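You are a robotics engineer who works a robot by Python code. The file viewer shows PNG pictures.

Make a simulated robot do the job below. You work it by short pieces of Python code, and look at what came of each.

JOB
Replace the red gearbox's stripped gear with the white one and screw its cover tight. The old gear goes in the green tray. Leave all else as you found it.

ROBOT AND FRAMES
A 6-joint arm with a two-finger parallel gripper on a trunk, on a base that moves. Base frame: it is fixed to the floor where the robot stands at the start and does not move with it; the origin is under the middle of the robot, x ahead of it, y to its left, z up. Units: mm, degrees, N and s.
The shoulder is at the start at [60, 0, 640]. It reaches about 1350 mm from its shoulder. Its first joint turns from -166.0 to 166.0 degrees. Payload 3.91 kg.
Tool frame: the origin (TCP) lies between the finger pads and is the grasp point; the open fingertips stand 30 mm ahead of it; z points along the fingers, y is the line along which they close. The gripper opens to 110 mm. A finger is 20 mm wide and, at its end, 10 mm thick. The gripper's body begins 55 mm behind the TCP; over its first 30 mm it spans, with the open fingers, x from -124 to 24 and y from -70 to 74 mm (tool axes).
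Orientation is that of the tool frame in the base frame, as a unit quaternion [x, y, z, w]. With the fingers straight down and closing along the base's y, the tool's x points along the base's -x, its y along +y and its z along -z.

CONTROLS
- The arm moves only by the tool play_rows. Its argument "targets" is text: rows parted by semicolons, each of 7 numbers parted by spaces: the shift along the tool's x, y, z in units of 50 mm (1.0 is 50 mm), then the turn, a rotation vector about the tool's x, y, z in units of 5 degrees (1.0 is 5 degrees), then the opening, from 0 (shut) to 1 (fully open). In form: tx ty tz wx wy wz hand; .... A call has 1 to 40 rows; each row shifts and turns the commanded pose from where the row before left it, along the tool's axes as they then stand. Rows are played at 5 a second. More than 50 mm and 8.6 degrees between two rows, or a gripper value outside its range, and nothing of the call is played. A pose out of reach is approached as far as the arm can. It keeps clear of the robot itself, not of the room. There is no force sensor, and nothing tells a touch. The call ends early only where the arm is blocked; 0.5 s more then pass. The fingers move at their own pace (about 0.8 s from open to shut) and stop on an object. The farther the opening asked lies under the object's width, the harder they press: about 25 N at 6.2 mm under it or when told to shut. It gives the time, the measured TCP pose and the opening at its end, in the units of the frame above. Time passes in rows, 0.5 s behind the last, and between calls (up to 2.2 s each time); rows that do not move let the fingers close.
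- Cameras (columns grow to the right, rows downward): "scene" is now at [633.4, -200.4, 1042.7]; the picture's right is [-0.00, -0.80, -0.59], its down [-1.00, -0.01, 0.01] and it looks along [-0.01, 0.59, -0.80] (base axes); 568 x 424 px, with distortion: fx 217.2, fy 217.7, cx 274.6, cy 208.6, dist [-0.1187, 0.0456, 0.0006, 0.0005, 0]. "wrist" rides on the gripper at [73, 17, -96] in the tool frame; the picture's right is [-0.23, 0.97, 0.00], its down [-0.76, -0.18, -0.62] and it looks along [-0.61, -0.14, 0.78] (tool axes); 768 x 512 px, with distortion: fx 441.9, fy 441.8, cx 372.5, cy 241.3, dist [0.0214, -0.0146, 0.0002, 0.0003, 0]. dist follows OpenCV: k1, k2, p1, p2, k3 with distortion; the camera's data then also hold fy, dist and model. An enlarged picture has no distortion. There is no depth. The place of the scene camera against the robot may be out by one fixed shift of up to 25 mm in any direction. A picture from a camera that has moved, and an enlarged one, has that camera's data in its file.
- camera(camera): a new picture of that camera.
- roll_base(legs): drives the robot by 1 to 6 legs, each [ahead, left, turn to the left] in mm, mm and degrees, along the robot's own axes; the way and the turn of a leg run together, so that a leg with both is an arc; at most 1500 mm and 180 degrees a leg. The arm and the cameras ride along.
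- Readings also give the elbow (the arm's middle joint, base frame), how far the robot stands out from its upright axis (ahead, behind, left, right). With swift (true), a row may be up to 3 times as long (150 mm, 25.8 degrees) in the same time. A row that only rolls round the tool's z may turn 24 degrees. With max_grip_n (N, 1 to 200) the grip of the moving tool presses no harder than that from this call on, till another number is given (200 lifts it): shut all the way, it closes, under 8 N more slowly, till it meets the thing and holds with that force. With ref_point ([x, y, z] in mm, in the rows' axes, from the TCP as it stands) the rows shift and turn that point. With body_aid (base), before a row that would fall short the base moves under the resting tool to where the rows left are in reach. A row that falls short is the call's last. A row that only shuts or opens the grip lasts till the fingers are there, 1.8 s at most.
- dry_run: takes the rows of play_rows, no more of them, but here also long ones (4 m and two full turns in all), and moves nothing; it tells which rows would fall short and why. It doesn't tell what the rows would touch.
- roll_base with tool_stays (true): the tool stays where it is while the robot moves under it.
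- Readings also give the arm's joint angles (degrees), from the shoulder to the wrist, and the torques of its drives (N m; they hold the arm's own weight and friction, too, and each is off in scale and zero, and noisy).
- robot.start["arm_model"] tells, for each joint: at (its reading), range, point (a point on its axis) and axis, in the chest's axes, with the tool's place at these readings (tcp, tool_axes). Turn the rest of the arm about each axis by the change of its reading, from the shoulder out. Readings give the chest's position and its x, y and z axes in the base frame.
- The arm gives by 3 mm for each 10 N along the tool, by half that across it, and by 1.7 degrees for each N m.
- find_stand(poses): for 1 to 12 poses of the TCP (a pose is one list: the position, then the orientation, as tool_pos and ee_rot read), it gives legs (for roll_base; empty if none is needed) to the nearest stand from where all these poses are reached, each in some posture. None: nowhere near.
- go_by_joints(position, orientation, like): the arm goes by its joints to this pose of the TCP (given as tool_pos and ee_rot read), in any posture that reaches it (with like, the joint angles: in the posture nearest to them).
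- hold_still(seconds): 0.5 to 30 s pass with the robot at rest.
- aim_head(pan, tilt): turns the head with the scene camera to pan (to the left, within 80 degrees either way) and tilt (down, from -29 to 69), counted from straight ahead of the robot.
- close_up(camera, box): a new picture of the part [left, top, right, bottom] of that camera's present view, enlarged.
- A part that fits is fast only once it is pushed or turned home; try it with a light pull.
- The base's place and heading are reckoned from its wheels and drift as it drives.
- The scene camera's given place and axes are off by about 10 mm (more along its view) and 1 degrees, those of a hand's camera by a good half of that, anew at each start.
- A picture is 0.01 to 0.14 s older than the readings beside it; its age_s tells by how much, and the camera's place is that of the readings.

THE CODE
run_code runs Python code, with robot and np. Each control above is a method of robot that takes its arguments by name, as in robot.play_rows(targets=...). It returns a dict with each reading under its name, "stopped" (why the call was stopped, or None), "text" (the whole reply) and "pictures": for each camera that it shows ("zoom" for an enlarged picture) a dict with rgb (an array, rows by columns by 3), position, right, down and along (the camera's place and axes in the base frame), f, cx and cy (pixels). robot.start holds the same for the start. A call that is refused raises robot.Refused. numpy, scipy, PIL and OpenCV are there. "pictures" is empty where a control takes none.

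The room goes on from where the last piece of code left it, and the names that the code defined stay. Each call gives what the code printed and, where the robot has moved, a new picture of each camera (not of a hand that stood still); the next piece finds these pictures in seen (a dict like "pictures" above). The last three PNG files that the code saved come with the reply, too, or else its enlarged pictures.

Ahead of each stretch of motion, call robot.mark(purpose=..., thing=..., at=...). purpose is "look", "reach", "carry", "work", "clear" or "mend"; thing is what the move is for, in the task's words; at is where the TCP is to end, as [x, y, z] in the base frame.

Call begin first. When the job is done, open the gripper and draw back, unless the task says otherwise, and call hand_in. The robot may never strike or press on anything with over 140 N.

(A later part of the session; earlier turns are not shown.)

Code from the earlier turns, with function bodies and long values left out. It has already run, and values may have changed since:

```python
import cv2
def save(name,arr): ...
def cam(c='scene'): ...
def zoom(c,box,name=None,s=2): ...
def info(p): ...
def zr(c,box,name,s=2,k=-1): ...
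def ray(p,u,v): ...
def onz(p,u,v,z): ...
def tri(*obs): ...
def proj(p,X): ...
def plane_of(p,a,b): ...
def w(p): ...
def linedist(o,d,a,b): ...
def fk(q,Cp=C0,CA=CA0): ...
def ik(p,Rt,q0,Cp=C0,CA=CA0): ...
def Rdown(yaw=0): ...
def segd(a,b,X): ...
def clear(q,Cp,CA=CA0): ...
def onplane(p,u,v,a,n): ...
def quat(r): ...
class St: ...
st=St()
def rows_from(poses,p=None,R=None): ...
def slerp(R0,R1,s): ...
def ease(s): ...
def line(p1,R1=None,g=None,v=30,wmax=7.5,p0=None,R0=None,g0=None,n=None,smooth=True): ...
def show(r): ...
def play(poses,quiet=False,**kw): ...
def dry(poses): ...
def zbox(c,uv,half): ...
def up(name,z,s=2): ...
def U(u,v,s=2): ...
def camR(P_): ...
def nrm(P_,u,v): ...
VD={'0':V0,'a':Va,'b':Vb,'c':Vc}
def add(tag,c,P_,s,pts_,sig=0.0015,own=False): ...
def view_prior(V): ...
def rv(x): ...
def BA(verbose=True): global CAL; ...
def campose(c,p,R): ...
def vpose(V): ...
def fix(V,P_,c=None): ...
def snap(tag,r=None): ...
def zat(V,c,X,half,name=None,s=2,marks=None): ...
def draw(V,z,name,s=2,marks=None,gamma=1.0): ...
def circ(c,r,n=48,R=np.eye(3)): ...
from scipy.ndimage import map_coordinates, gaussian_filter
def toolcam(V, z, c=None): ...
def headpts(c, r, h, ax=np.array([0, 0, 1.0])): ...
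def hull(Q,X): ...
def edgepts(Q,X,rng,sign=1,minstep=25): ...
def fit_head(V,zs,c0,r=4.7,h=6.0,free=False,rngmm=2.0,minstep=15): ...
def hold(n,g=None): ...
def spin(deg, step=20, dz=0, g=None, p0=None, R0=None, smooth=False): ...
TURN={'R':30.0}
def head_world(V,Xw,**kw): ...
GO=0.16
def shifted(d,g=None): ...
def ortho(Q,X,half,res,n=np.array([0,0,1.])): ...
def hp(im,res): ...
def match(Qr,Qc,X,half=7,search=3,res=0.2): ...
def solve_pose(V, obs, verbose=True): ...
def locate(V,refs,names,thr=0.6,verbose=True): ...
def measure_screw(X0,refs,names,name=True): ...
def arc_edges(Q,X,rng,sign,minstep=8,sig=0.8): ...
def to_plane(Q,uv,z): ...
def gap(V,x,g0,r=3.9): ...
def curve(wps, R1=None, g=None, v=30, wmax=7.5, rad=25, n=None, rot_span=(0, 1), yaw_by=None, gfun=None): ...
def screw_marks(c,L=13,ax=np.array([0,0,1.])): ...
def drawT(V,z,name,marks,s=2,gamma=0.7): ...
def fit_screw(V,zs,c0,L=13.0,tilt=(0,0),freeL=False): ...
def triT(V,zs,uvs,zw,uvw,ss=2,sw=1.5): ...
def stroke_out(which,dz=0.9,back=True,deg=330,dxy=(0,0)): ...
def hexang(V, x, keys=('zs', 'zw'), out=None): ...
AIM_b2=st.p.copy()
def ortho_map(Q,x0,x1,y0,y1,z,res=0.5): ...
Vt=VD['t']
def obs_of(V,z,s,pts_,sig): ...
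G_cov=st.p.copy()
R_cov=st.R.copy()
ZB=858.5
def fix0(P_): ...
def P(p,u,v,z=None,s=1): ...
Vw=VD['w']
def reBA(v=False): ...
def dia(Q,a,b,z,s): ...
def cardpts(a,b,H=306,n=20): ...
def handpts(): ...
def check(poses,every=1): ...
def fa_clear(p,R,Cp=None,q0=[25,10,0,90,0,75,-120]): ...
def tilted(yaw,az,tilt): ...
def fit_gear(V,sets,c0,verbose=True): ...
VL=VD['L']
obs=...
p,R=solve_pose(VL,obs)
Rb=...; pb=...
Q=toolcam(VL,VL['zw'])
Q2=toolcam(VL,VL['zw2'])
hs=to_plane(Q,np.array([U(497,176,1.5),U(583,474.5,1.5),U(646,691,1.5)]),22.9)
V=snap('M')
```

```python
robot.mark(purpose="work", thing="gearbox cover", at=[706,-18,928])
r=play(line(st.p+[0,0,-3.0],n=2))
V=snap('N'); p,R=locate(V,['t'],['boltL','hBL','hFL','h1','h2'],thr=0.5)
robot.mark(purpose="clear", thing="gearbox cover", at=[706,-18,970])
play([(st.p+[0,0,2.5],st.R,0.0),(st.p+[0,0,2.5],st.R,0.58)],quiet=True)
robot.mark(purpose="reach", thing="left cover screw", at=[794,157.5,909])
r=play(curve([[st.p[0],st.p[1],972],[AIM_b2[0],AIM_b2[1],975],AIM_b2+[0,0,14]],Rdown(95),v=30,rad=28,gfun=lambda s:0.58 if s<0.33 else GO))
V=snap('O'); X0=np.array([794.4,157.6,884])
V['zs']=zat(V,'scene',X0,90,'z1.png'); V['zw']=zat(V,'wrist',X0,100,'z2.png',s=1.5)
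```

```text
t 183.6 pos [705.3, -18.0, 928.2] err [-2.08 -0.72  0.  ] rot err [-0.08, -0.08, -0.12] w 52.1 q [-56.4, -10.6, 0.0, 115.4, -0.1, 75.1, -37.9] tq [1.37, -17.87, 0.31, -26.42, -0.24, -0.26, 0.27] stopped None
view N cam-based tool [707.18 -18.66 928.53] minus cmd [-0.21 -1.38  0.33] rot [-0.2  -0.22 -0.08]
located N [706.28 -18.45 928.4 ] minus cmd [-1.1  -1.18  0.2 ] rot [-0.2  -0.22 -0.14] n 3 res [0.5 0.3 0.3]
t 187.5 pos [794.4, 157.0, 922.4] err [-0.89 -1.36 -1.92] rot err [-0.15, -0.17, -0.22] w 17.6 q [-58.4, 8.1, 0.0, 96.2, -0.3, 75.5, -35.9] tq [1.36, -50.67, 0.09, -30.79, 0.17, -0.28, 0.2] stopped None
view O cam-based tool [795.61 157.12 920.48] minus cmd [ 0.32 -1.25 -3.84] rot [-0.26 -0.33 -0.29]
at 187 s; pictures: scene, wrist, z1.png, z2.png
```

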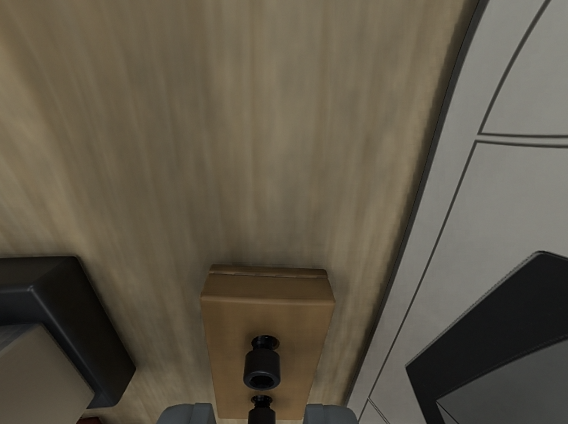

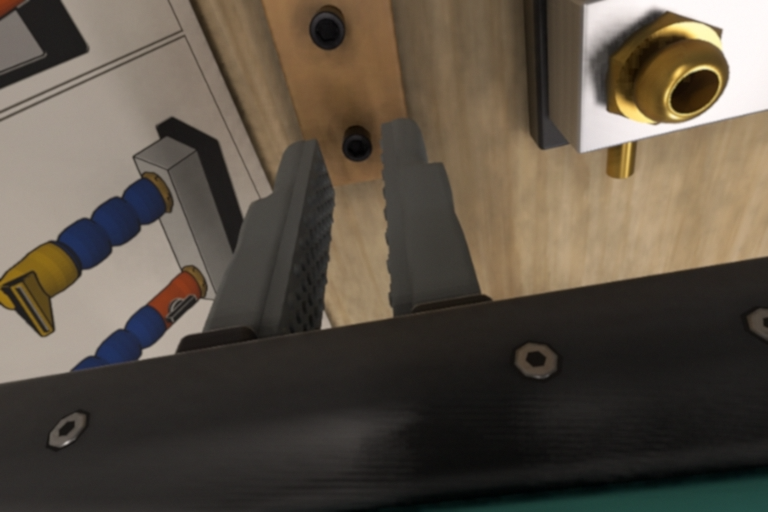

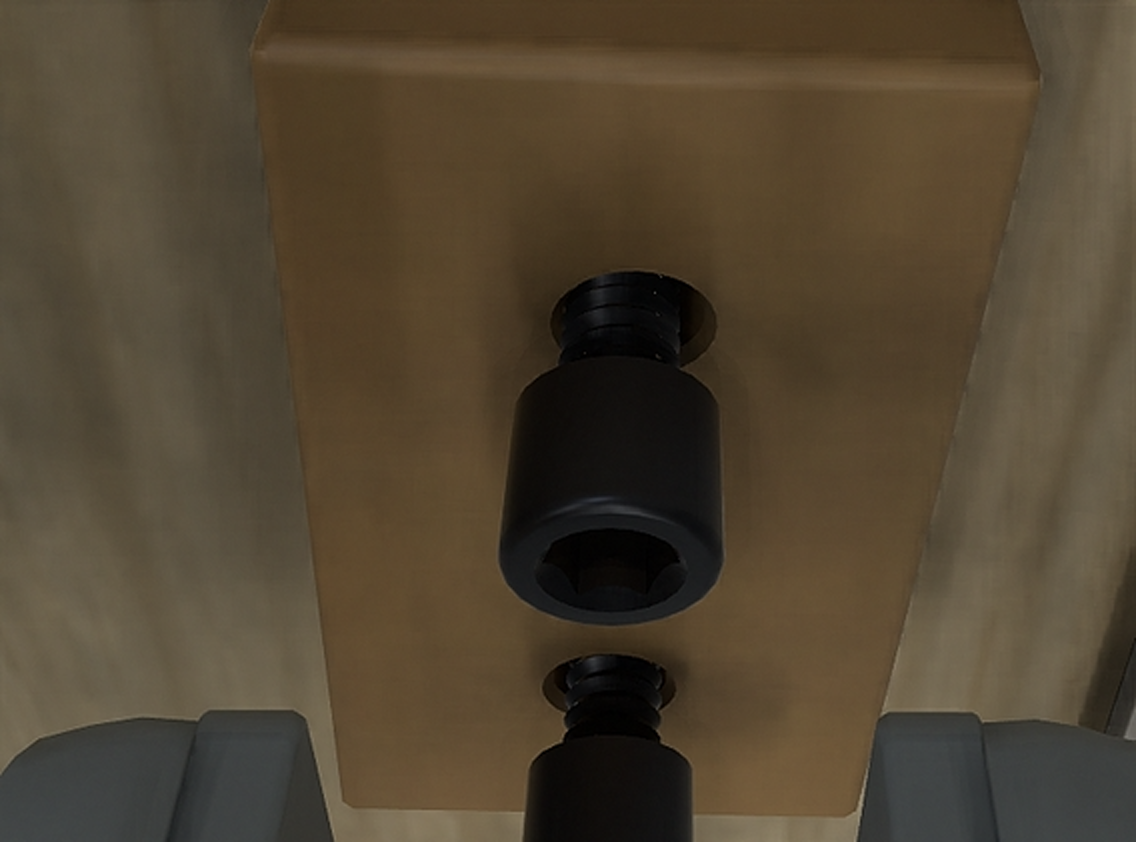

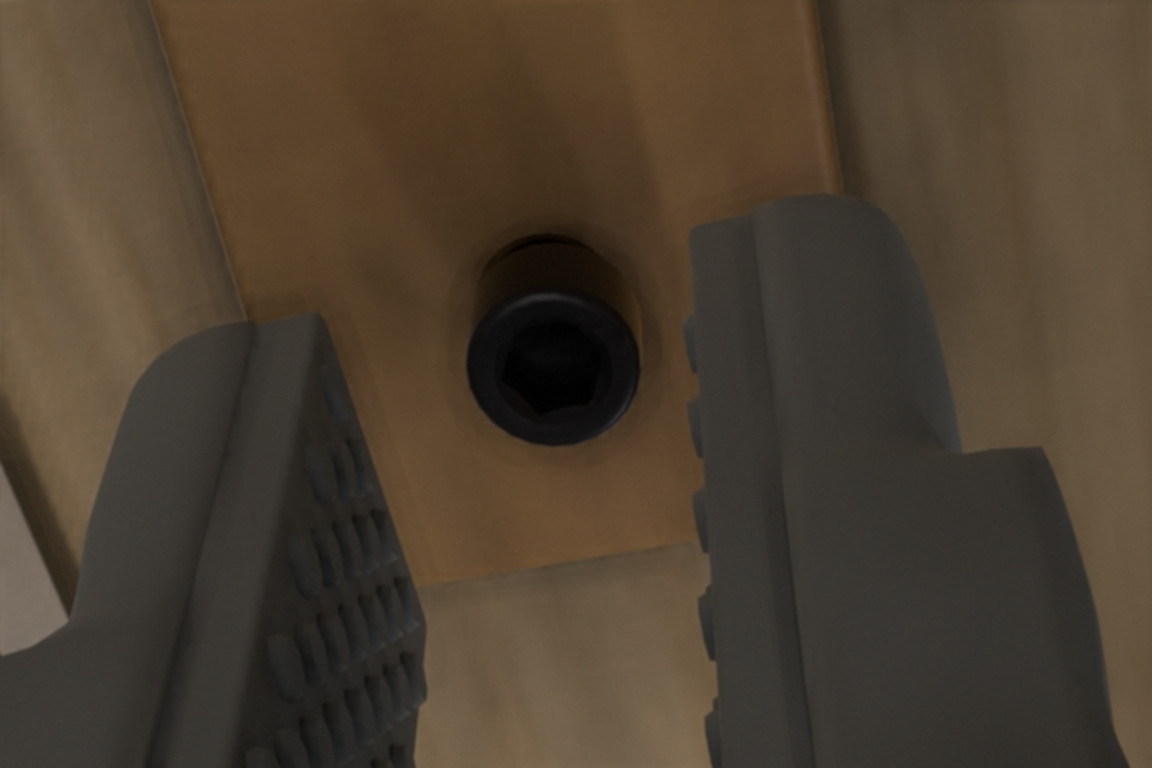

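```python
VO=VD['O']; x=fit_head(VO,[VO['zs'],VO['zw']],[-0.5,0,38],r=4.85,minstep=10)[:3]
print(triT(VO,VO['zs'],(611,570),VO['zw'],(553,370)))
tgt=st.p+st.R@np.array([x[0],x[1],x[2]-24.8])
play(line(tgt,n=4)+[(tgt,st.R,0.0)])
robot.mark(purpose="carry", thing="left cover screw", at=[702,34.8,940])
OL=np.array([701.95,34.8,905.7])
path=curve([[st.p[0],st.p[1],975],[OL[0]+1.2,OL[1]+1.0,978],OL+[1.2,1.0,2.0]+[0,0,53]],None,v=30,rad=25,yaw_by=None)
n=26
path=curve([[st.p[0],st.p[1],975],[OL[0]+1.2,OL[1]+1.0,978],OL+[1.2,1.0,2.0]+[0,0,53]],Rdown(225),rad=25,yaw_by=130,n=n,rot_span=(0.22,1.0))
r=play(path)
V=snap('P'); p,R=vpose(V); Xh=p+R@np.array([0,0,38.])
V['zs']=zat(V,'scene',Xh,125); V['zw']=zat(V,'wrist',Xh,65)
c,ax,tip,L=fit_screw(V,[V['zs'],V['zw']],[0,0,24.8],L=13.25)
drawT(V,V['zs'],'z1.png',screw_marks(c,L,ax)); drawT(V,V['zw'],'z2.png',screw_marks(c,L,ax),s=1.5)
```

```text
head in tool [-0.52 -0.04 38.17  4.81  6.  ] n [79, 66] med res 0.027
in tool [-0.47 -0.07 38.21] [0.03, 0.03]
[-0.47 -0.07 38.21]
t 189.0 pos [794.7, 159.1, 909.5] err [-0.59  0.21 -1.45] rot err [-0.32, -0.01, -0.22] w 8.8 q [-58.5, 8.4, 0.0, 97.2, -0.3, 74.4, -35.8] tq [1.27, -49.6, 0.47, -30.33, 0.18, -0.37, 0.21] stopped None
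t 194.7 pos [702.6, 35.4, 957.7] err [-0.55 -0.4  -3.  ] rot err [-0.09, 0.21, 0.18] w 8.7 q [-59.9, -6.8, 0.0, 108.9, 0.1, 77.9, -164.8] tq [1.12, -26.42, 0.32, -30.76, 0.03, 0.02, 0.27] stopped None
view P cam-based tool [701.89  34.21 957.08] minus cmd [-1.26 -1.59 -3.62] rot [0.04 0.14 0.1 ]
screw top [ 0.22 -0.03 25.34] tilt deg [ 0.19 -0.15] L 13.25 tip [ 0.28 -0.08 44.59] n [21, 50, 35, 32] med 0.024
at 195 s; pictures: scene, wrist, z1.png, z2.png
```

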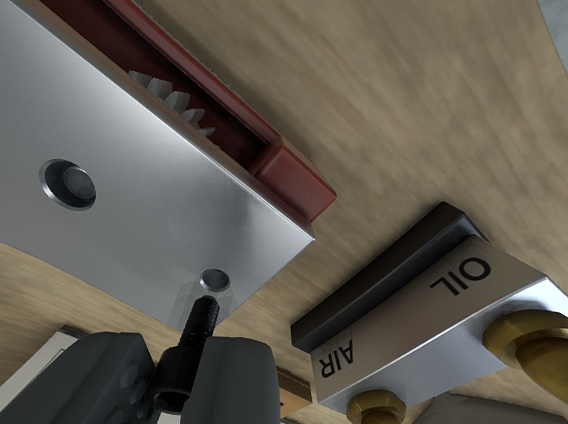

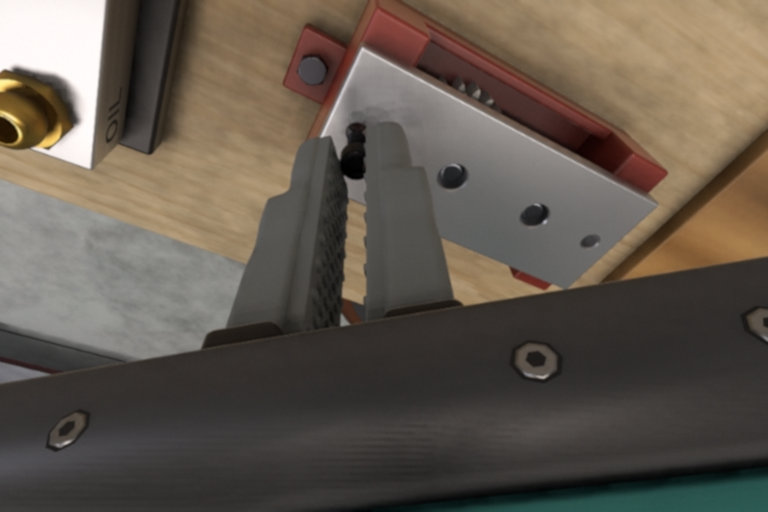

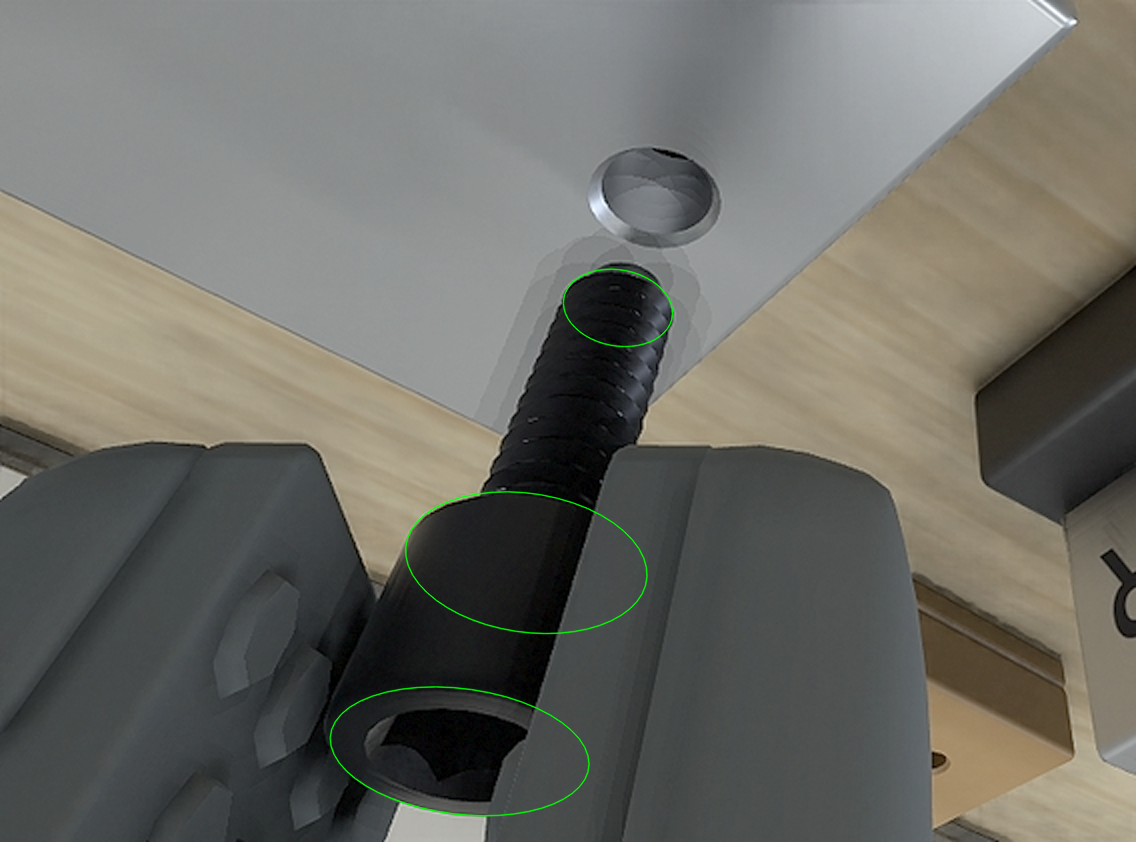

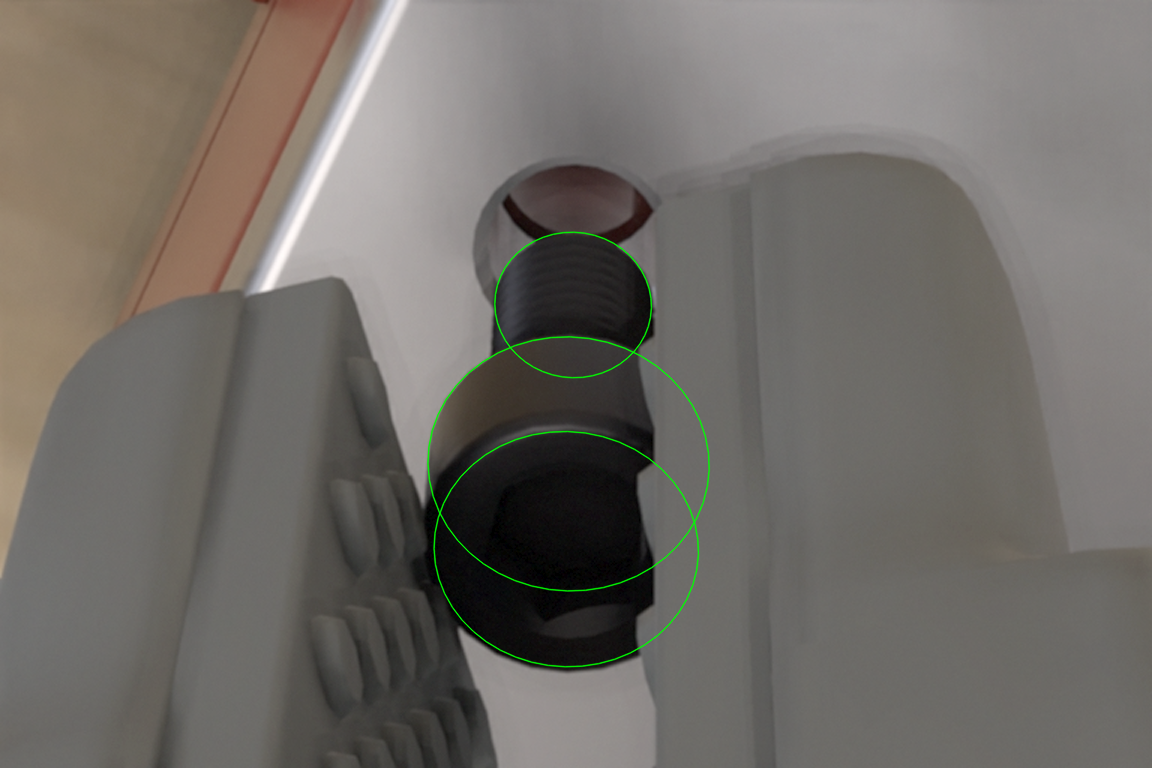

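```python
VP=VD['P']; h=triT(VP,VP['zs'],(654,197),VP['zw'],(577,252))
d=h-np.array([tip[0],tip[1],c[2]+6+4.0]); print(d)
p1=st.p+st.R@np.array([d[0],d[1],4]); p2=st.p+st.R@np.array([d[0],d[1],d[2]+1.2])
r=play(line(p1,n=2)+line(p2,p0=p1,n=6))
V=snap('Q'); p,R=vpose(V); Xh=p+R@np.array([0,0,30.])
V['zs']=zat(V,'scene',Xh,110); V['zw']=zat(V,'wrist',Xh,65)
x=fit_head(V,[V['zs'],V['zw']],c,r=4.85,rngmm=1.0)[:3]; print('gap',np.round(gap(V,x,4.0),2))
drawT(V,V['zs'],'z1.png',[circ(x,4.4)])
```

```text
in tool [-0.81 -0.32 51.11] [0.02, 0.02]
[-1.1  -0.24 15.77]
t 196.5 pos [701.7, 33.3, 942.5] err [-0.51 -1.89 -1.23] rot err [-0.15, 0.06, 0.03] w 8.8 q [-60.0, -6.7, 0.0, 110.4, 0.0, 76.2, -164.6] tq [0.93, -26.17, 0.14, -30.85, 0.41, 0.0, 0.14] stopped None
view Q cam-based tool [701.07  34.26 942.04] minus cmd [-1.14 -0.94 -1.69] rot [0.08 0.05 0.12]
head in tool [ 0.37 -0.03 25.59  4.85  6.  ] n [27, 29] med res 0.032
gap [ 4.02  4.02 38.    0.01]
at 197 s; pictures: scene, wrist, z1.png
```

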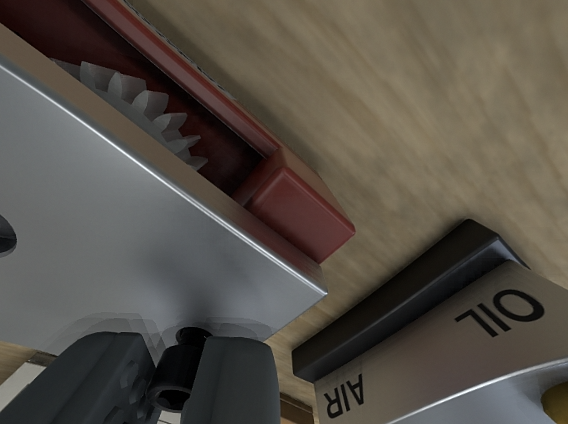

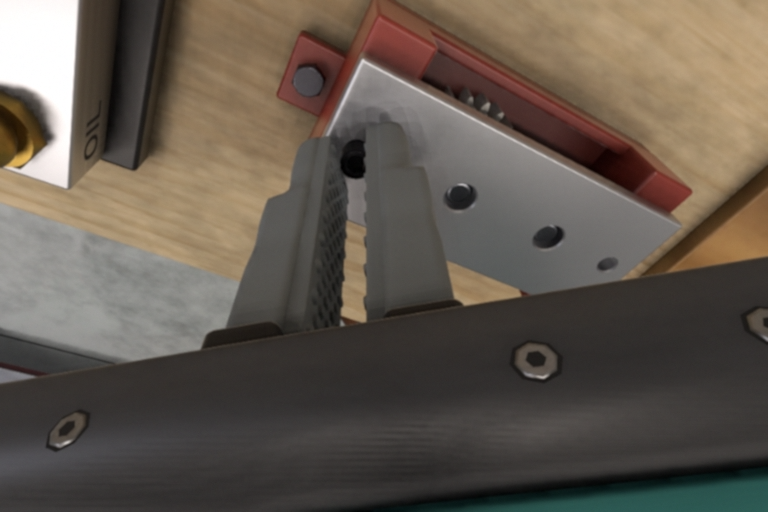

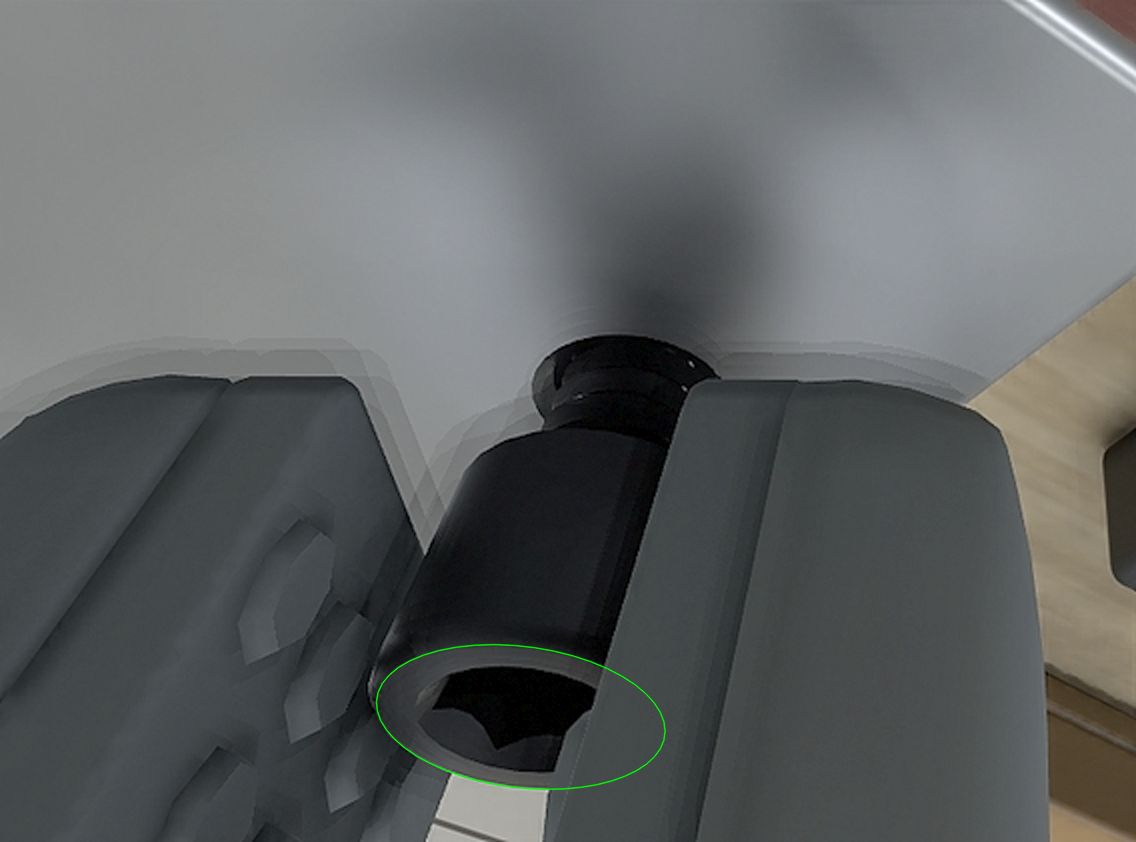

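```python
def stroke_in(which,dz=0.92,deg=330,back=330,dxy=(0,0),close=True):
    p=st.p+st.R@np.array([dxy[0],dxy[1],0]); R=st.R; seq=[]
    if any(dxy): seq+=[(p,R,st.g)]
    if close: seq+=[(p,R,0.0)]
    p=p-np.array([0,0,dz]); seq+=[(p,R,0.0)]
    seq+=spin(deg,23.6,p0=p,R0=R,g=0.0); R=seq[-1][1]
    if back: seq+=[(p,R,0.0)]*2+[(p,R,GO)]+spin(-back,23.6,p0=p,R0=R,g=GO)
    TURN[which]+=deg
    return play(seq)
def meas(tag,z0,g0,name='z1.png'):
    V=snap(tag); p,R=vpose(V); Xh=p+R@np.array([0,0,28.])
    V['zs']=zat(V,'scene',Xh,110); V['zw']=zat(V,'wrist',Xh,65)
    best=None
    x=fit_head(V,[V['zs'],V['zw']],[0,0,z0],r=4.85,rngmm=1.6)[:3]
    x=fit_head(V,[V['zs'],V['zw']],x,r=4.85,rngmm=0.6)[:3]
    g=gap(V,x,g0) if g0>0.5 else (None,)
    tl=[]; ha=hexang(V,x,out=tl); print('gap',np.round(g,2) if g[0] is not None else None,'hex',ha)
    drawT(V,V['zs'],name,[circ(x,4.4),circ(x+[0,0,6],4.85)]); V['x']=x; V['tile']=tl[0]
    return x,g[0],ha
TURN['L']=0
robot.mark(purpose="work", thing="left cover screw", at=[702,34.8,937])
stroke_in('L',dz=1.9,close=False)
x,g,ha=meas('R',24.6,3.2)
```

```text
t 203.7 pos [701.2, 35.3, 939.0] err [-1.01  0.11 -2.83] rot err [-0.02, -0.26, 0.39] w 18.0 q [-60.1, -6.7, 0.0, 110.8, -0.2, 75.8, -164.7] tq [1.53, -26.65, 0.1, -30.43, 0.3, -0.08, 0.25] stopped None
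view R cam-based tool [699.93  34.72 937.64] minus cmd [-2.28 -0.48 -4.19] rot [ 0.03 -0.08  0.34]
head in tool [-0.64  0.16 24.96  4.85  6.  ] n [47, 46] med res 0.041
head in tool [-0.65  0.17 24.97  4.85  6.  ] n [31, 45] med res 0.027
Traceback (most recent call last):
  File "code88", line 17, in meas
    g=gap(V,x,g0) if g0>0.5 else (None,)
      ~~~^^^^^^^^
  File "code38", line 21, in gap
    s=least_squares(lambda y:np.linalg.norm(to_plane(Q,e,y[0])[:,:2]-x[:2],axis=1)-y[1],[z,r],loss='cauchy',f_scale=0.05); z,r=s.x
  File "code38", line 21, in <lambda>
    s=least_squares(lambda y:np.linalg.norm(to_plane(Q,e,y[0])[:,:2]-x[:2],axis=1)-y[1],[z,r],loss='cauchy',f_scale=0.05); z,r=s.x
                                            ~~~~~~~~^^^^^^^^^^
  File "code38", line 14, in to_plane
    x=(uv[:,0]-Q['cx'])/Q['f']; y=(uv[:,1]-Q['cy'])/Q['f']
       ~~^^^^^
IndexError: too many indices for array: array is 1-dimensional, but 2 were indexed
at 204 s; pictures: scene, wrist, 317_zoom.png, 318_zoom.png
```

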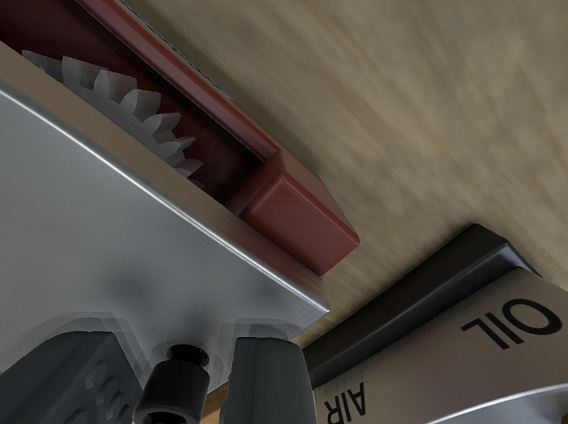

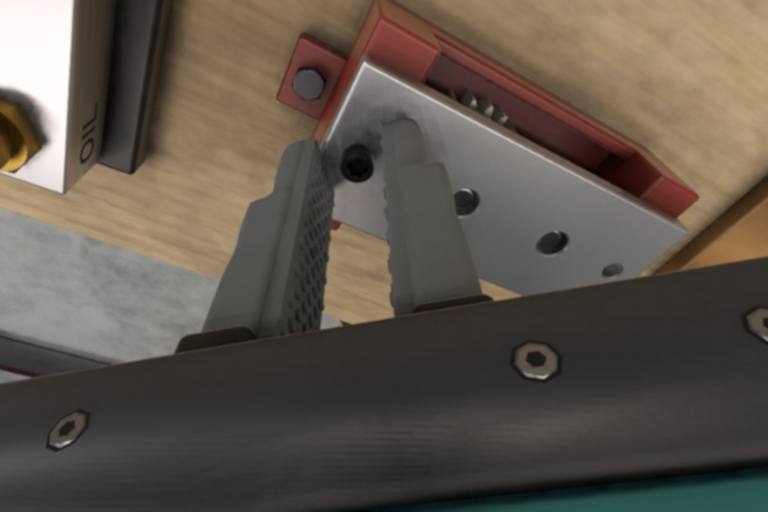

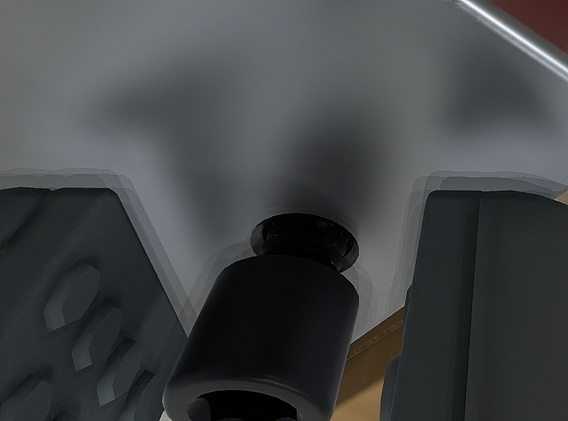

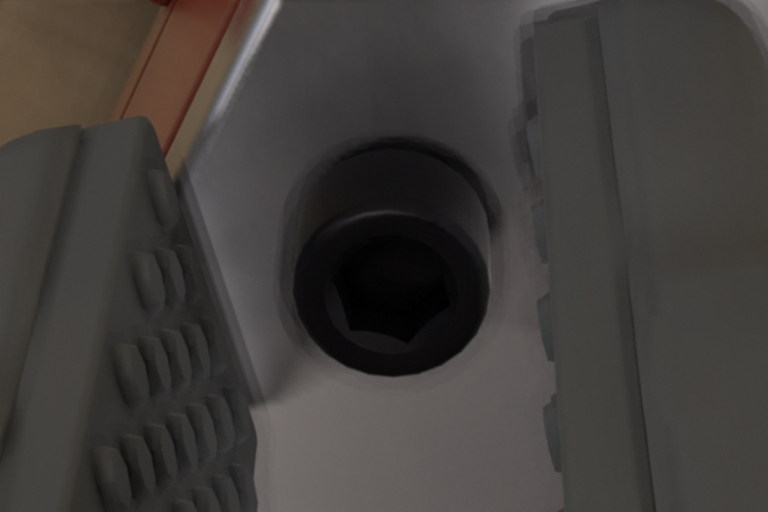

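```python
import io,contextlib
def edge_score(V,x):
    tot=0
    for z in (V['zs'],V['zw']):
        Q=toolcam(V,z); g=gaussian_filter(np.log(Q['rgb'].astype(float).mean(2)+5),0.8); poly,_=hull(Q,headpts(np.array(x),4.85,6)); poly=np.vstack([poly,poly[:1]])
        L=np.r_[0,np.cumsum(np.linalg.norm(np.diff(poly,axis=0),axis=1))]; s=np.linspace(0,L[-1],150,endpoint=False)
        f=lambda s:np.stack([np.interp(s%L[-1],L,poly[:,0]),np.interp(s%L[-1],L,poly[:,1])],1)
        P_=f(s); T=f(s+2)-f(s-2); T/=np.linalg.norm(T,axis=1)[:,None]; N=np.stack([T[:,1],-T[:,0]],1)
        a=map_coordinates(g,(P_+2*N).T[::-1],order=1,mode='nearest'); b=map_coordinates(g,(P_-2*N).T[::-1],order=1,mode='nearest'); tot+=np.clip(a-b,0,0.5).mean()
    return tot
def robust_head(V,z0):
    c=[]
    for dz in (-1.6,-0.8,0,0.8):
        with contextlib.redirect_stdout(io.StringIO()):
            x=fit_head(V,[V['zs'],V['zw']],[0,0,z0+dz],r=4.85,rngmm=1.0,minstep=10)[:3]
        c.append((edge_score(V,x),x))
    c.sort(key=lambda t:-t[0]); print('head',c[0][1],[round(t[0],2) for t in c]); return c[0][1]
def robust_gap(V,x,g0):
    out=[]
    for d in (-0.8,0,0.8):
        try: out.append(gap(V,x,max(0.6,g0+d)))
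        except Exception as e: pass
    out=[o for o in out if abs(o[1]-3.94)<0.15]; out.sort(key=lambda o:o[3]-0.001*o[2]); return out[0] if out else (np.nan,)
def meas(tag,z0,g0,name='z1.png',V=None):
    if V is None:
        V=snap(tag); p,R=vpose(V); Xh=p+R@np.array([0,0,28.])
        V['zs']=zat(V,'scene',Xh,110); V['zw']=zat(V,'wrist',Xh,65)
    x=robust_head(V,z0); g=robust_gap(V,x,g0)
    tl=[]; ha=hexang(V,x,out=tl); print('gap',np.round(g,2),'hex',ha)
    drawT(V,V['zs'],name,[circ(x,4.4),circ(x+[0,0,6],4.85)]); V['x']=x; V['tile']=tl[0]
    return x,g[0],ha
x,g,ha=meas('R',24.2,3.2,V=VD['R'])
print(hexang(VD['Q'],[0.22,-0.03,25.34]))
```

```text
head [ 0.49  0.44 23.04] [np.float64(0.47), np.float64(0.47), np.float64(0.45), np.float64(0.4)]
gap [ 3.17  3.97 40.    0.01] hex [None, np.float64(48.6)]
[np.float64(44.0), np.float64(20.0)]
at 204 s; pictures: z1.png
```

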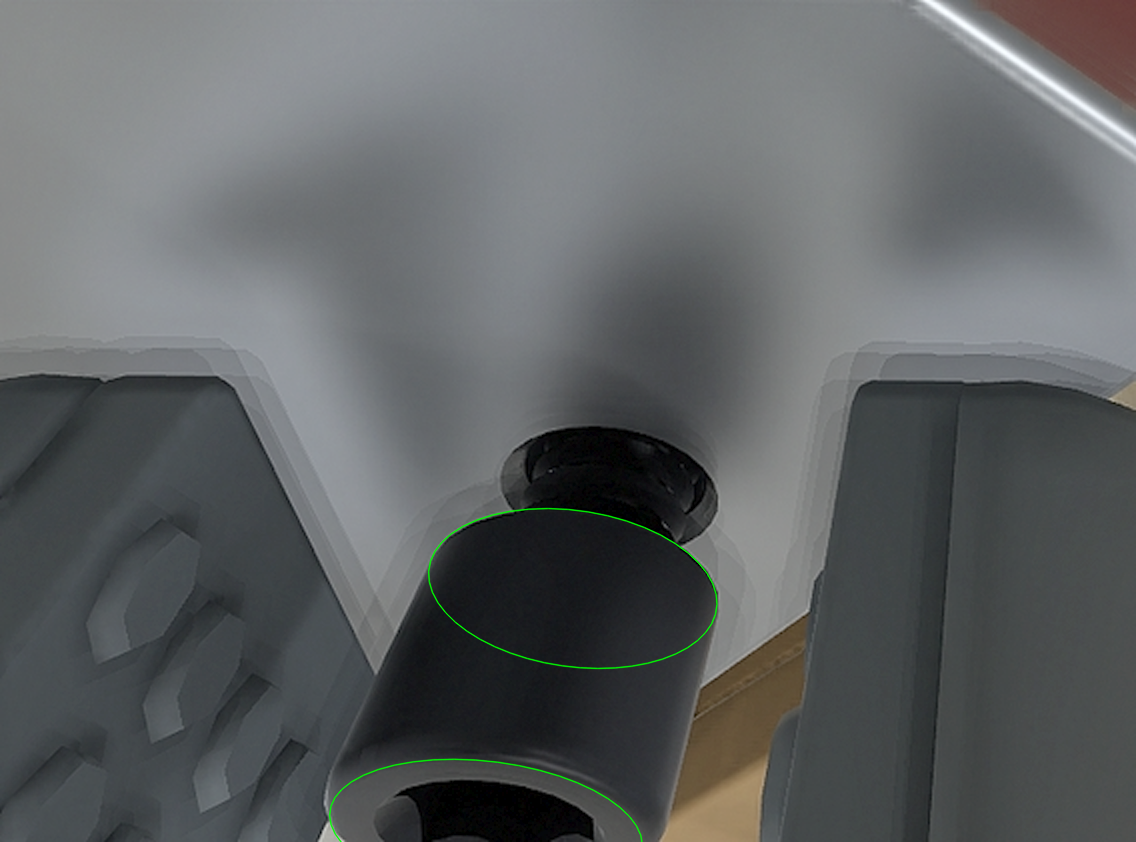

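```python
LOGL=[(330,3.17,48.6)]
gexp=3.17; zt=23.04; dxy=(0.3,0.25)
for k in range(3):
    stroke_in('L',dz=0.45,dxy=dxy); dxy=(0,0); gexp-=0.917; zt+=0.47
    x,g,ha=meas('S%d'%k,zt+0.3,gexp); zt=x[2]; LOGL.append((TURN['L'],g,ha[1]))
print(LOGL)
```

```text
t 211.5 pos [701.6, 35.5, 938.8] err [-1.    0.27 -2.58] rot err [-0.02, -0.26, 0.03] w 17.5 q [-60.1, -6.6, 0.0, 110.7, -0.2, 75.8, -164.5] tq [1.87, -27.38, 0.63, -30.78, 0.27, -0.05, 0.09] stopped None
view S0 cam-based tool [700.59  34.62 938.37] minus cmd [-2.01 -0.61 -3.01] rot [ 0.09 -0.1   0.08]
head [ 0.23 -0.13 23.87] [np.float64(0.54), np.float64(0.54), np.float64(0.54), np.float64(0.54)]
gap [ 2.23  3.98 40.    0.01] hex [None, np.float64(18.9)]
t 219.1 pos [701.2, 34.8, 938.6] err [-1.4  -0.43 -2.33] rot err [0.04, -0.11, 0.28] w 17.9 q [-60.1, -6.7, 0.0, 110.8, -0.1, 75.8, -164.8] tq [1.24, -27.59, 0.25, -30.6, 0.07, -0.01, 0.25] stopped None
view S1 cam-based tool [701.12  32.84 937.23] minus cmd [-1.47 -2.39 -3.7 ] rot [ 0.06 -0.16  0.28]
head [ 0.88 -0.03 24.53] [np.float64(0.62), np.float64(0.62), np.float64(0.62), np.float64(0.58)]
gap [ 1.31  3.97 38.    0.02] hex [None, np.float64(51.0)]
t 226.9 pos [701.0, 34.7, 938.2] err [-1.6  -0.53 -2.28] rot err [-0.06, -0.15, 0.18] w 17.4 q [-60.2, -6.7, 0.0, 110.9, -0.3, 75.5, -164.4] tq [1.08, -26.08, 0.56, -30.81, 0.05, 0.12, 0.22] stopped None
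view S2 cam-based tool [701.06  33.62 938.15] minus cmd [-1.53 -1.61 -2.33] rot [ 0.14 -0.27  0.06]
head [ 0.48  0.14 24.72] [np.float64(0.77), np.float64(0.77), np.float64(0.76), np.float64(0.49)]
gap [nan] hex [None, np.float64(19.7)]
[(330, 3.17, 48.6), (660, np.float64(2.2276805694753143), np.float64(18.9)), (990, np.float64(1.3096303233383573), np.float64(51.0)), (1320, nan, np.float64(19.7))]
at 227 s; pictures: scene, wrist, z1.png
```

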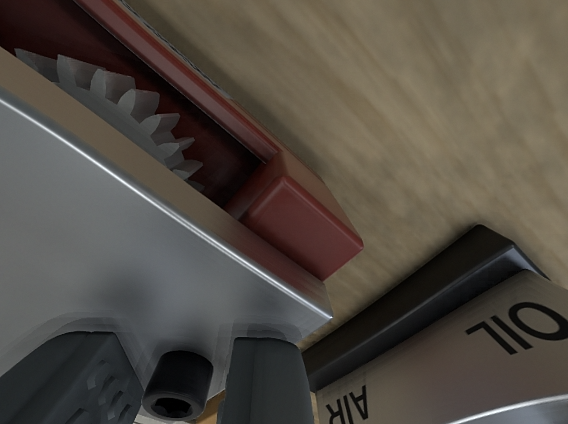

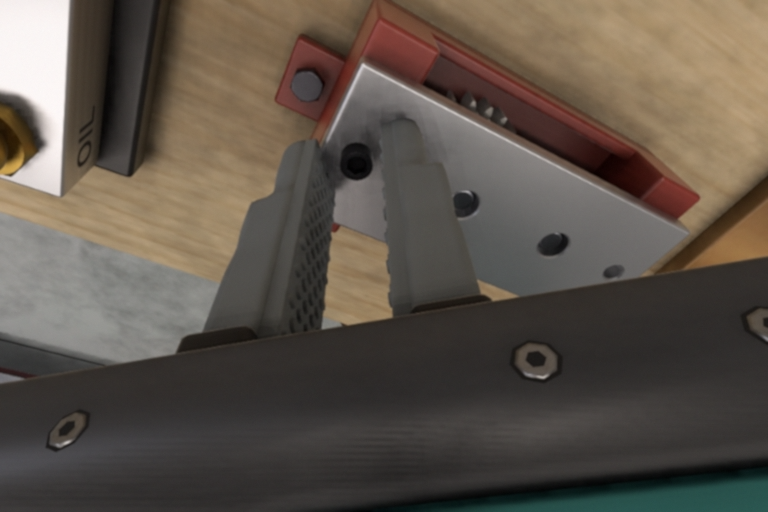

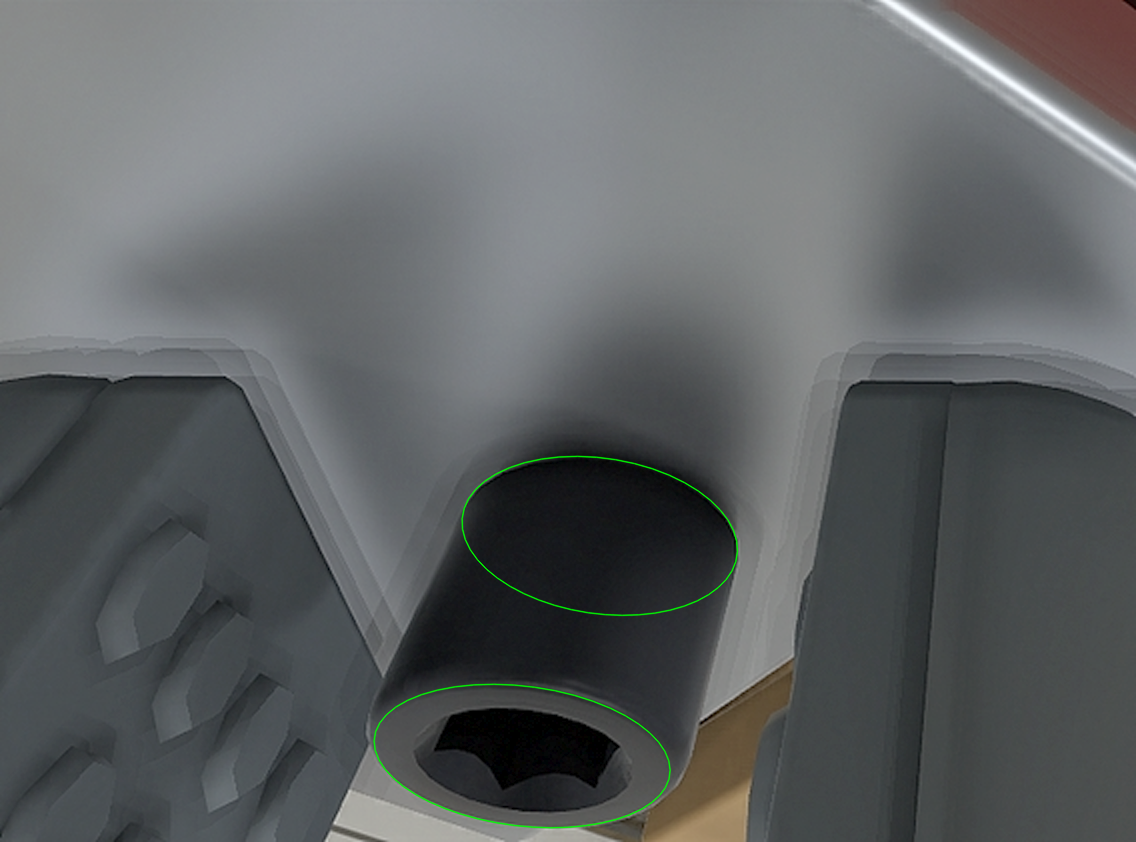

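```python
tiles=[]
def look_hex(tag,x):
    V=snap(tag); V['zw']=zoom('wrist',[290,115,420,202]); tl=[]; a=hexang(V,x,keys=('zw',),out=tl)
    yaw=np.degrees(np.arctan2(-vpose(V)[1][1,0],-vpose(V)[1][0,0]))
    print('   hex',a,'yaw',round(yaw,1),'hex-yaw',round((a[0]-yaw)%60,1),'tq7',st.last['joint torques'][6],'w',st.last['gripper_width'])
    im=V['zw']['rgb'][130:430,240:540]; tiles.append((255*np.clip(im/110.,0,1)**0.6).astype(np.uint8)); return V
xg=[0.45,0,24.8]
print('start hex-yaw',(19.7-225)%60)
stroke_in('L',dz=0.2,deg=120,back=0); look_hex('T0',xg)
for k in range(3):
    play(spin(35,12)); TURN['L']+=35; look_hex('T%d'%(k+1),xg)
save('z1.png',np.hstack(tiles))
```

```text
start hex-yaw 34.69999999999999
t 229.4 pos [701.2, 34.5, 937.9] err [-1.4  -0.73 -2.38] rot err [0.36, -0.28, -0.05] w 9.0 q [-60.1, -6.8, 0.0, 110.9, -0.1, 75.3, -44.4] tq [1.8, -30.02, 0.26, -29.58, -0.08, 1.4, 0.2] stopped None
view T0 cam-based tool [703.13  35.25 937.44] minus cmd [ 0.53  0.02 -2.84] rot [ 0.31 -0.42 -0.06]
   hex [np.float64(30.5)] yaw 104.9 hex-yaw 45.6 tq7 0.2 w 9.0
t 230.4 pos [703.1, 34.2, 938.5] err [ 0.5  -1.03 -1.78] rot err [0.08, -0.51, 0.21] w 8.4 q [-60.2, -6.7, 0.0, 110.9, -0.4, 75.4, -9.4] tq [0.68, -27.73, 0.48, -29.85, 0.36, -0.1, 0.18] stopped None
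view T1 cam-based tool [701.74  34.37 937.69] minus cmd [-0.86 -0.86 -2.59] rot [-0.07 -0.45  0.19]
   hex [np.float64(24.2)] yaw 70.2 hex-yaw 14.0 tq7 0.18 w 8.4
t 231.4 pos [702.7, 34.2, 938.4] err [ 0.1  -1.03 -1.88] rot err [-0.07, -0.14, 0.17] w 9.0 q [-60.0, -6.6, 0.0, 110.8, -0.1, 75.7, 25.4] tq [1.45, -26.96, 0.37, -29.85, -0.05, -0.32, 0.23] stopped None
view T2 cam-based tool [702.24  34.16 937.41] minus cmd [-0.35 -1.07 -2.87] rot [-0.3  -0.17  0.12]
   hex [np.float64(16.8)] yaw 35.1 hex-yaw 41.7 tq7 0.23 w 9.0
t 232.4 pos [703.0, 34.5, 938.5] err [ 0.4  -0.73 -1.78] rot err [0.11, 0.0, -0.11] w 8.6 q [-60.0, -6.6, 0.0, 110.8, 0.1, 75.6, 60.5] tq [2.12, -27.32, 0.3, -30.47, -0.31, -0.02, 0.2] stopped None
view T3 cam-based tool [702.09  34.53 936.89] minus cmd [-0.5  -0.7  -3.39] rot [ 0.06  0.11 -0.05]
   hex [np.float64(14.0)] yaw -0.1 hex-yaw 14.1 tq7 0.2 w 8.6
at 232 s; pictures: scene, wrist, z1.png
```

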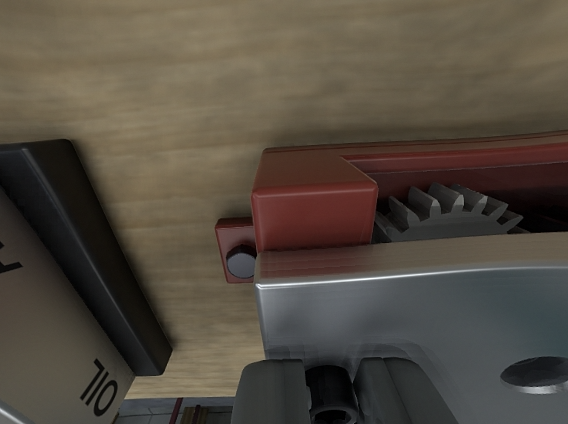

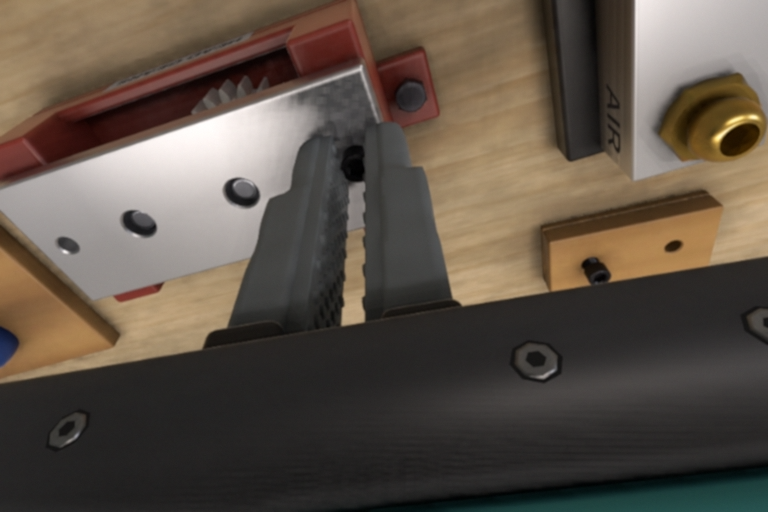

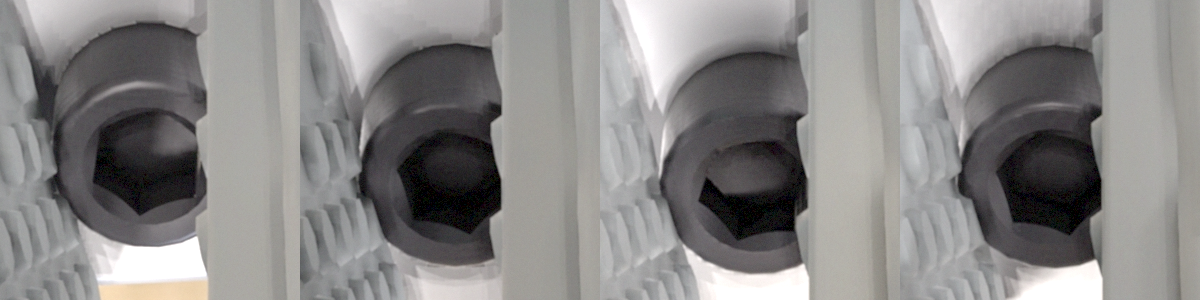

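```python
def hex_fit(V,x0,key='zw',out=None,gain=90.):
    # fit centre and angle of the hexagon's far half in the wrist picture, on the plane of the socket's mouth
    p,R=vpose(V); Xw=p+R@np.array(x0); Q=fix(V,V[key]); res=0.04; im=ortho(Q,Xw+[0,0,-0.55],5.6,res)
    g=gaussian_filter(np.log(im.astype(float).mean(2)+6),1.5); c=(im.shape[0]-1)/2
    a0=np.arctan2(*(Xw-Q['position'])[[1,0]]); ty=R[:2,1]
    def score(dx,dy,ang,ap=2.55):
        tot=[]
        for k in range(6):
            a=np.radians(ang+30+60*k); n=np.array([np.cos(a),np.sin(a)])
            if np.cos(a-a0)<0.15: continue
            t=np.linspace(-1.3,1.3,21); P_=np.array([dx,dy])+ap*n+np.outer(t,[-n[1],n[0]]); P_=P_[(P_-[dx,dy])@ty<1.6] if V['w']<12 else P_
            if len(P_)==0: continue
            f=lambda P2:map_coordinates(g,[c+P2[:,1]/res,c+P2[:,0]/res],order=1)
            tot.append(f(P_+0.13*n)-f(P_-0.13*n))
        return np.concatenate(tot).mean()
    from scipy.optimize import minimize
    cand=sorted(((score(dx,dy,a),dx,dy,a) for dx in np.arange(-1,1.01,0.2) for dy in np.arange(-1,1.01,0.2) for a in range(0,60,4)),reverse=True)[:4]
    s=min((minimize(lambda y:-score(y[0],y[1],y[2]*10),[q[1],q[2],q[3]/10],method='Nelder-Mead',options=dict(initial_simplex=np.array([q[1],q[2],q[3]/10])+np.vstack([np.zeros(3),0.1*np.eye(3)]))) for q in cand),key=lambda s:s.fun)
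    dx,dy,ang=s.x[0],s.x[1],s.x[2]*10
    if out is not None:
        im=np.ascontiguousarray((255*np.clip(im/gain,0,1)**0.6).astype(np.uint8)); a=np.radians(ang+60*np.arange(6))
        for t in a:
            u=np.array([np.cos(t),np.sin(t)]); cv2.line(im,tuple(np.round(c+(np.array([dx,dy])+3.2*u)/res).astype(int)),tuple(np.round(c+(np.array([dx,dy])+4.2*u)/res).astype(int)),(0,255,0),1)
        out.append(im[::-1])
    return round(ang%60,1),round(-s.fun,2)
tl=[]
for t,x in (('Q',[0.22,0,25.3]),('R',VD['R']['x']),('S0',VD['S0']['x']),('S1',VD['S1']['x']),('S2',VD['S2']['x']),('T0',xg),('T1',xg),('T2',xg),('T3',xg),('e',[0,0,24.8]),('f',[0,0,24.8]),('g',[0,0,24.8])):
    print(t,hex_fit(VD[t],x,out=tl),VD[t]['w'])
save('z1.png',np.vstack([np.hstack(tl[i:i+4]) for i in (0,4,8)]))
```

```text
Q (np.float64(16.1), np.float64(0.89)) 8.8
R (np.float64(47.5), np.float64(0.82)) 18.0
S0 (np.float64(20.0), np.float64(0.84)) 17.5
S1 (np.float64(49.2), np.float64(0.87)) 17.9
S2 (np.float64(20.3), np.float64(0.81)) 17.4
T0 (np.float64(22.5), np.float64(0.78)) 9.0
T1 (np.float64(11.8), np.float64(0.74)) 8.4
T2 (np.float64(1.0), np.float64(0.91)) 9.0
T3 (np.float64(1.9), np.float64(0.91)) 8.6
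e (np.float64(4.5), np.float64(0.79)) 8.5
f (np.float64(34.2), np.float64(0.98)) 8.5
g (np.float64(27.1), np.float64(0.67)) 8.5
at 232 s; pictures: z1.png
```

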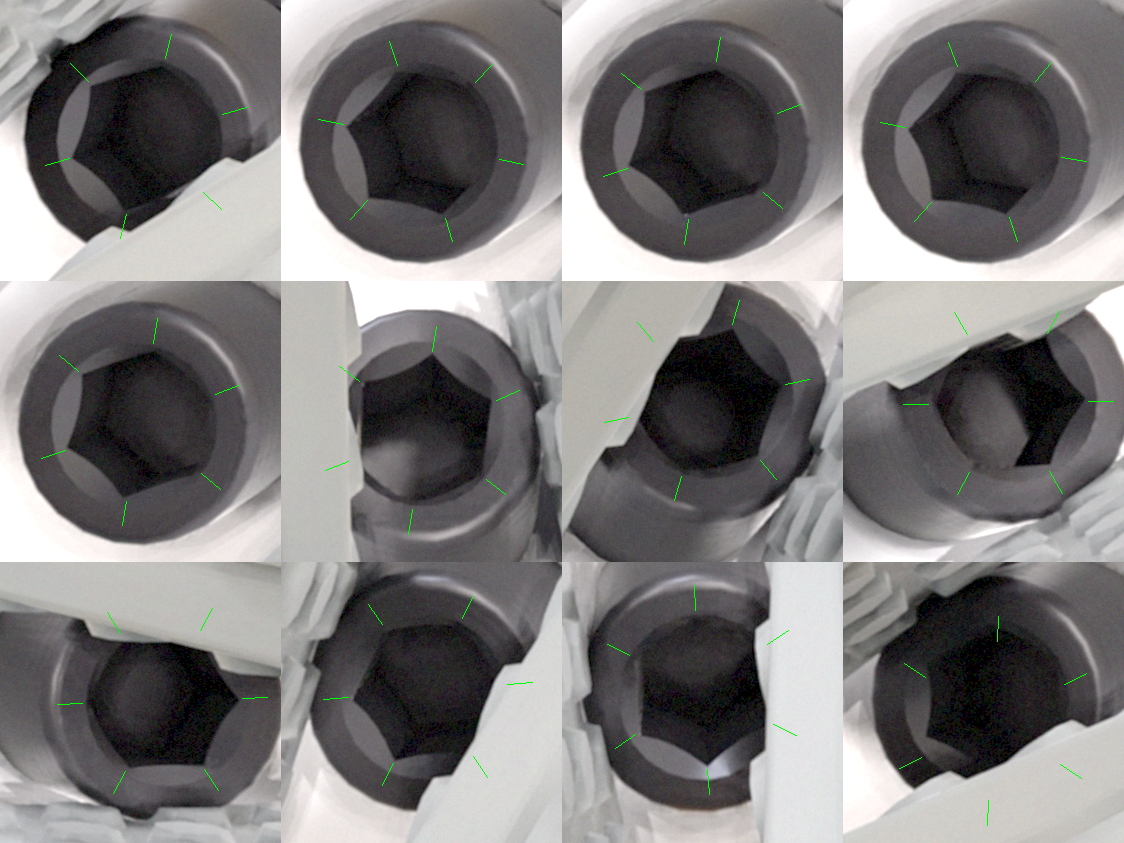

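```python
robot.mark(purpose="clear", thing="left cover screw", at=[702,35,970])
play([(st.p,st.R,GO)],quiet=True)
robot.mark(purpose="reach", thing="right cover screw", at=[795.9,121.9,909])
B1=np.array([795.9,121.9,884.0])
r=play(curve([[st.p[0],st.p[1],975],[B1[0]+0.9,B1[1]+1,978],B1+[0.9,1.0,2.0+38]],Rdown(95),rad=25,yaw_by=95,n=19,rot_span=(0.0,0.85)))
V=snap('U')
V['zs']=zat(V,'scene',B1,90,'z1.png'); V['zw']=zat(V,'wrist',B1,100,'z2.png',s=1.5)
x=robust_head(V,38.4)
```

```text
t 237.1 pos [796.8, 121.4, 922.8] err [ 0.  -1.5 -1.2] rot err [-0.16, -0.01, -0.22] w 17.3 q [-56.6, 5.4, 0.0, 99.4, -0.2, 75.2, -37.7] tq [1.53, -47.11, 0.35, -30.41, 0.22, -0.27, 0.18] stopped None
view U cam-based tool [797.12 122.87 921.26] minus cmd [ 0.32 -0.03 -2.74] rot [-0.3  -0.02 -0.15]
head [-0.68 -0.22 38.24] [np.float64(0.71), np.float64(0.71), np.float64(0.71), np.float64(0.71)]
at 237 s; pictures: scene, wrist, z1.png, z2.png
```

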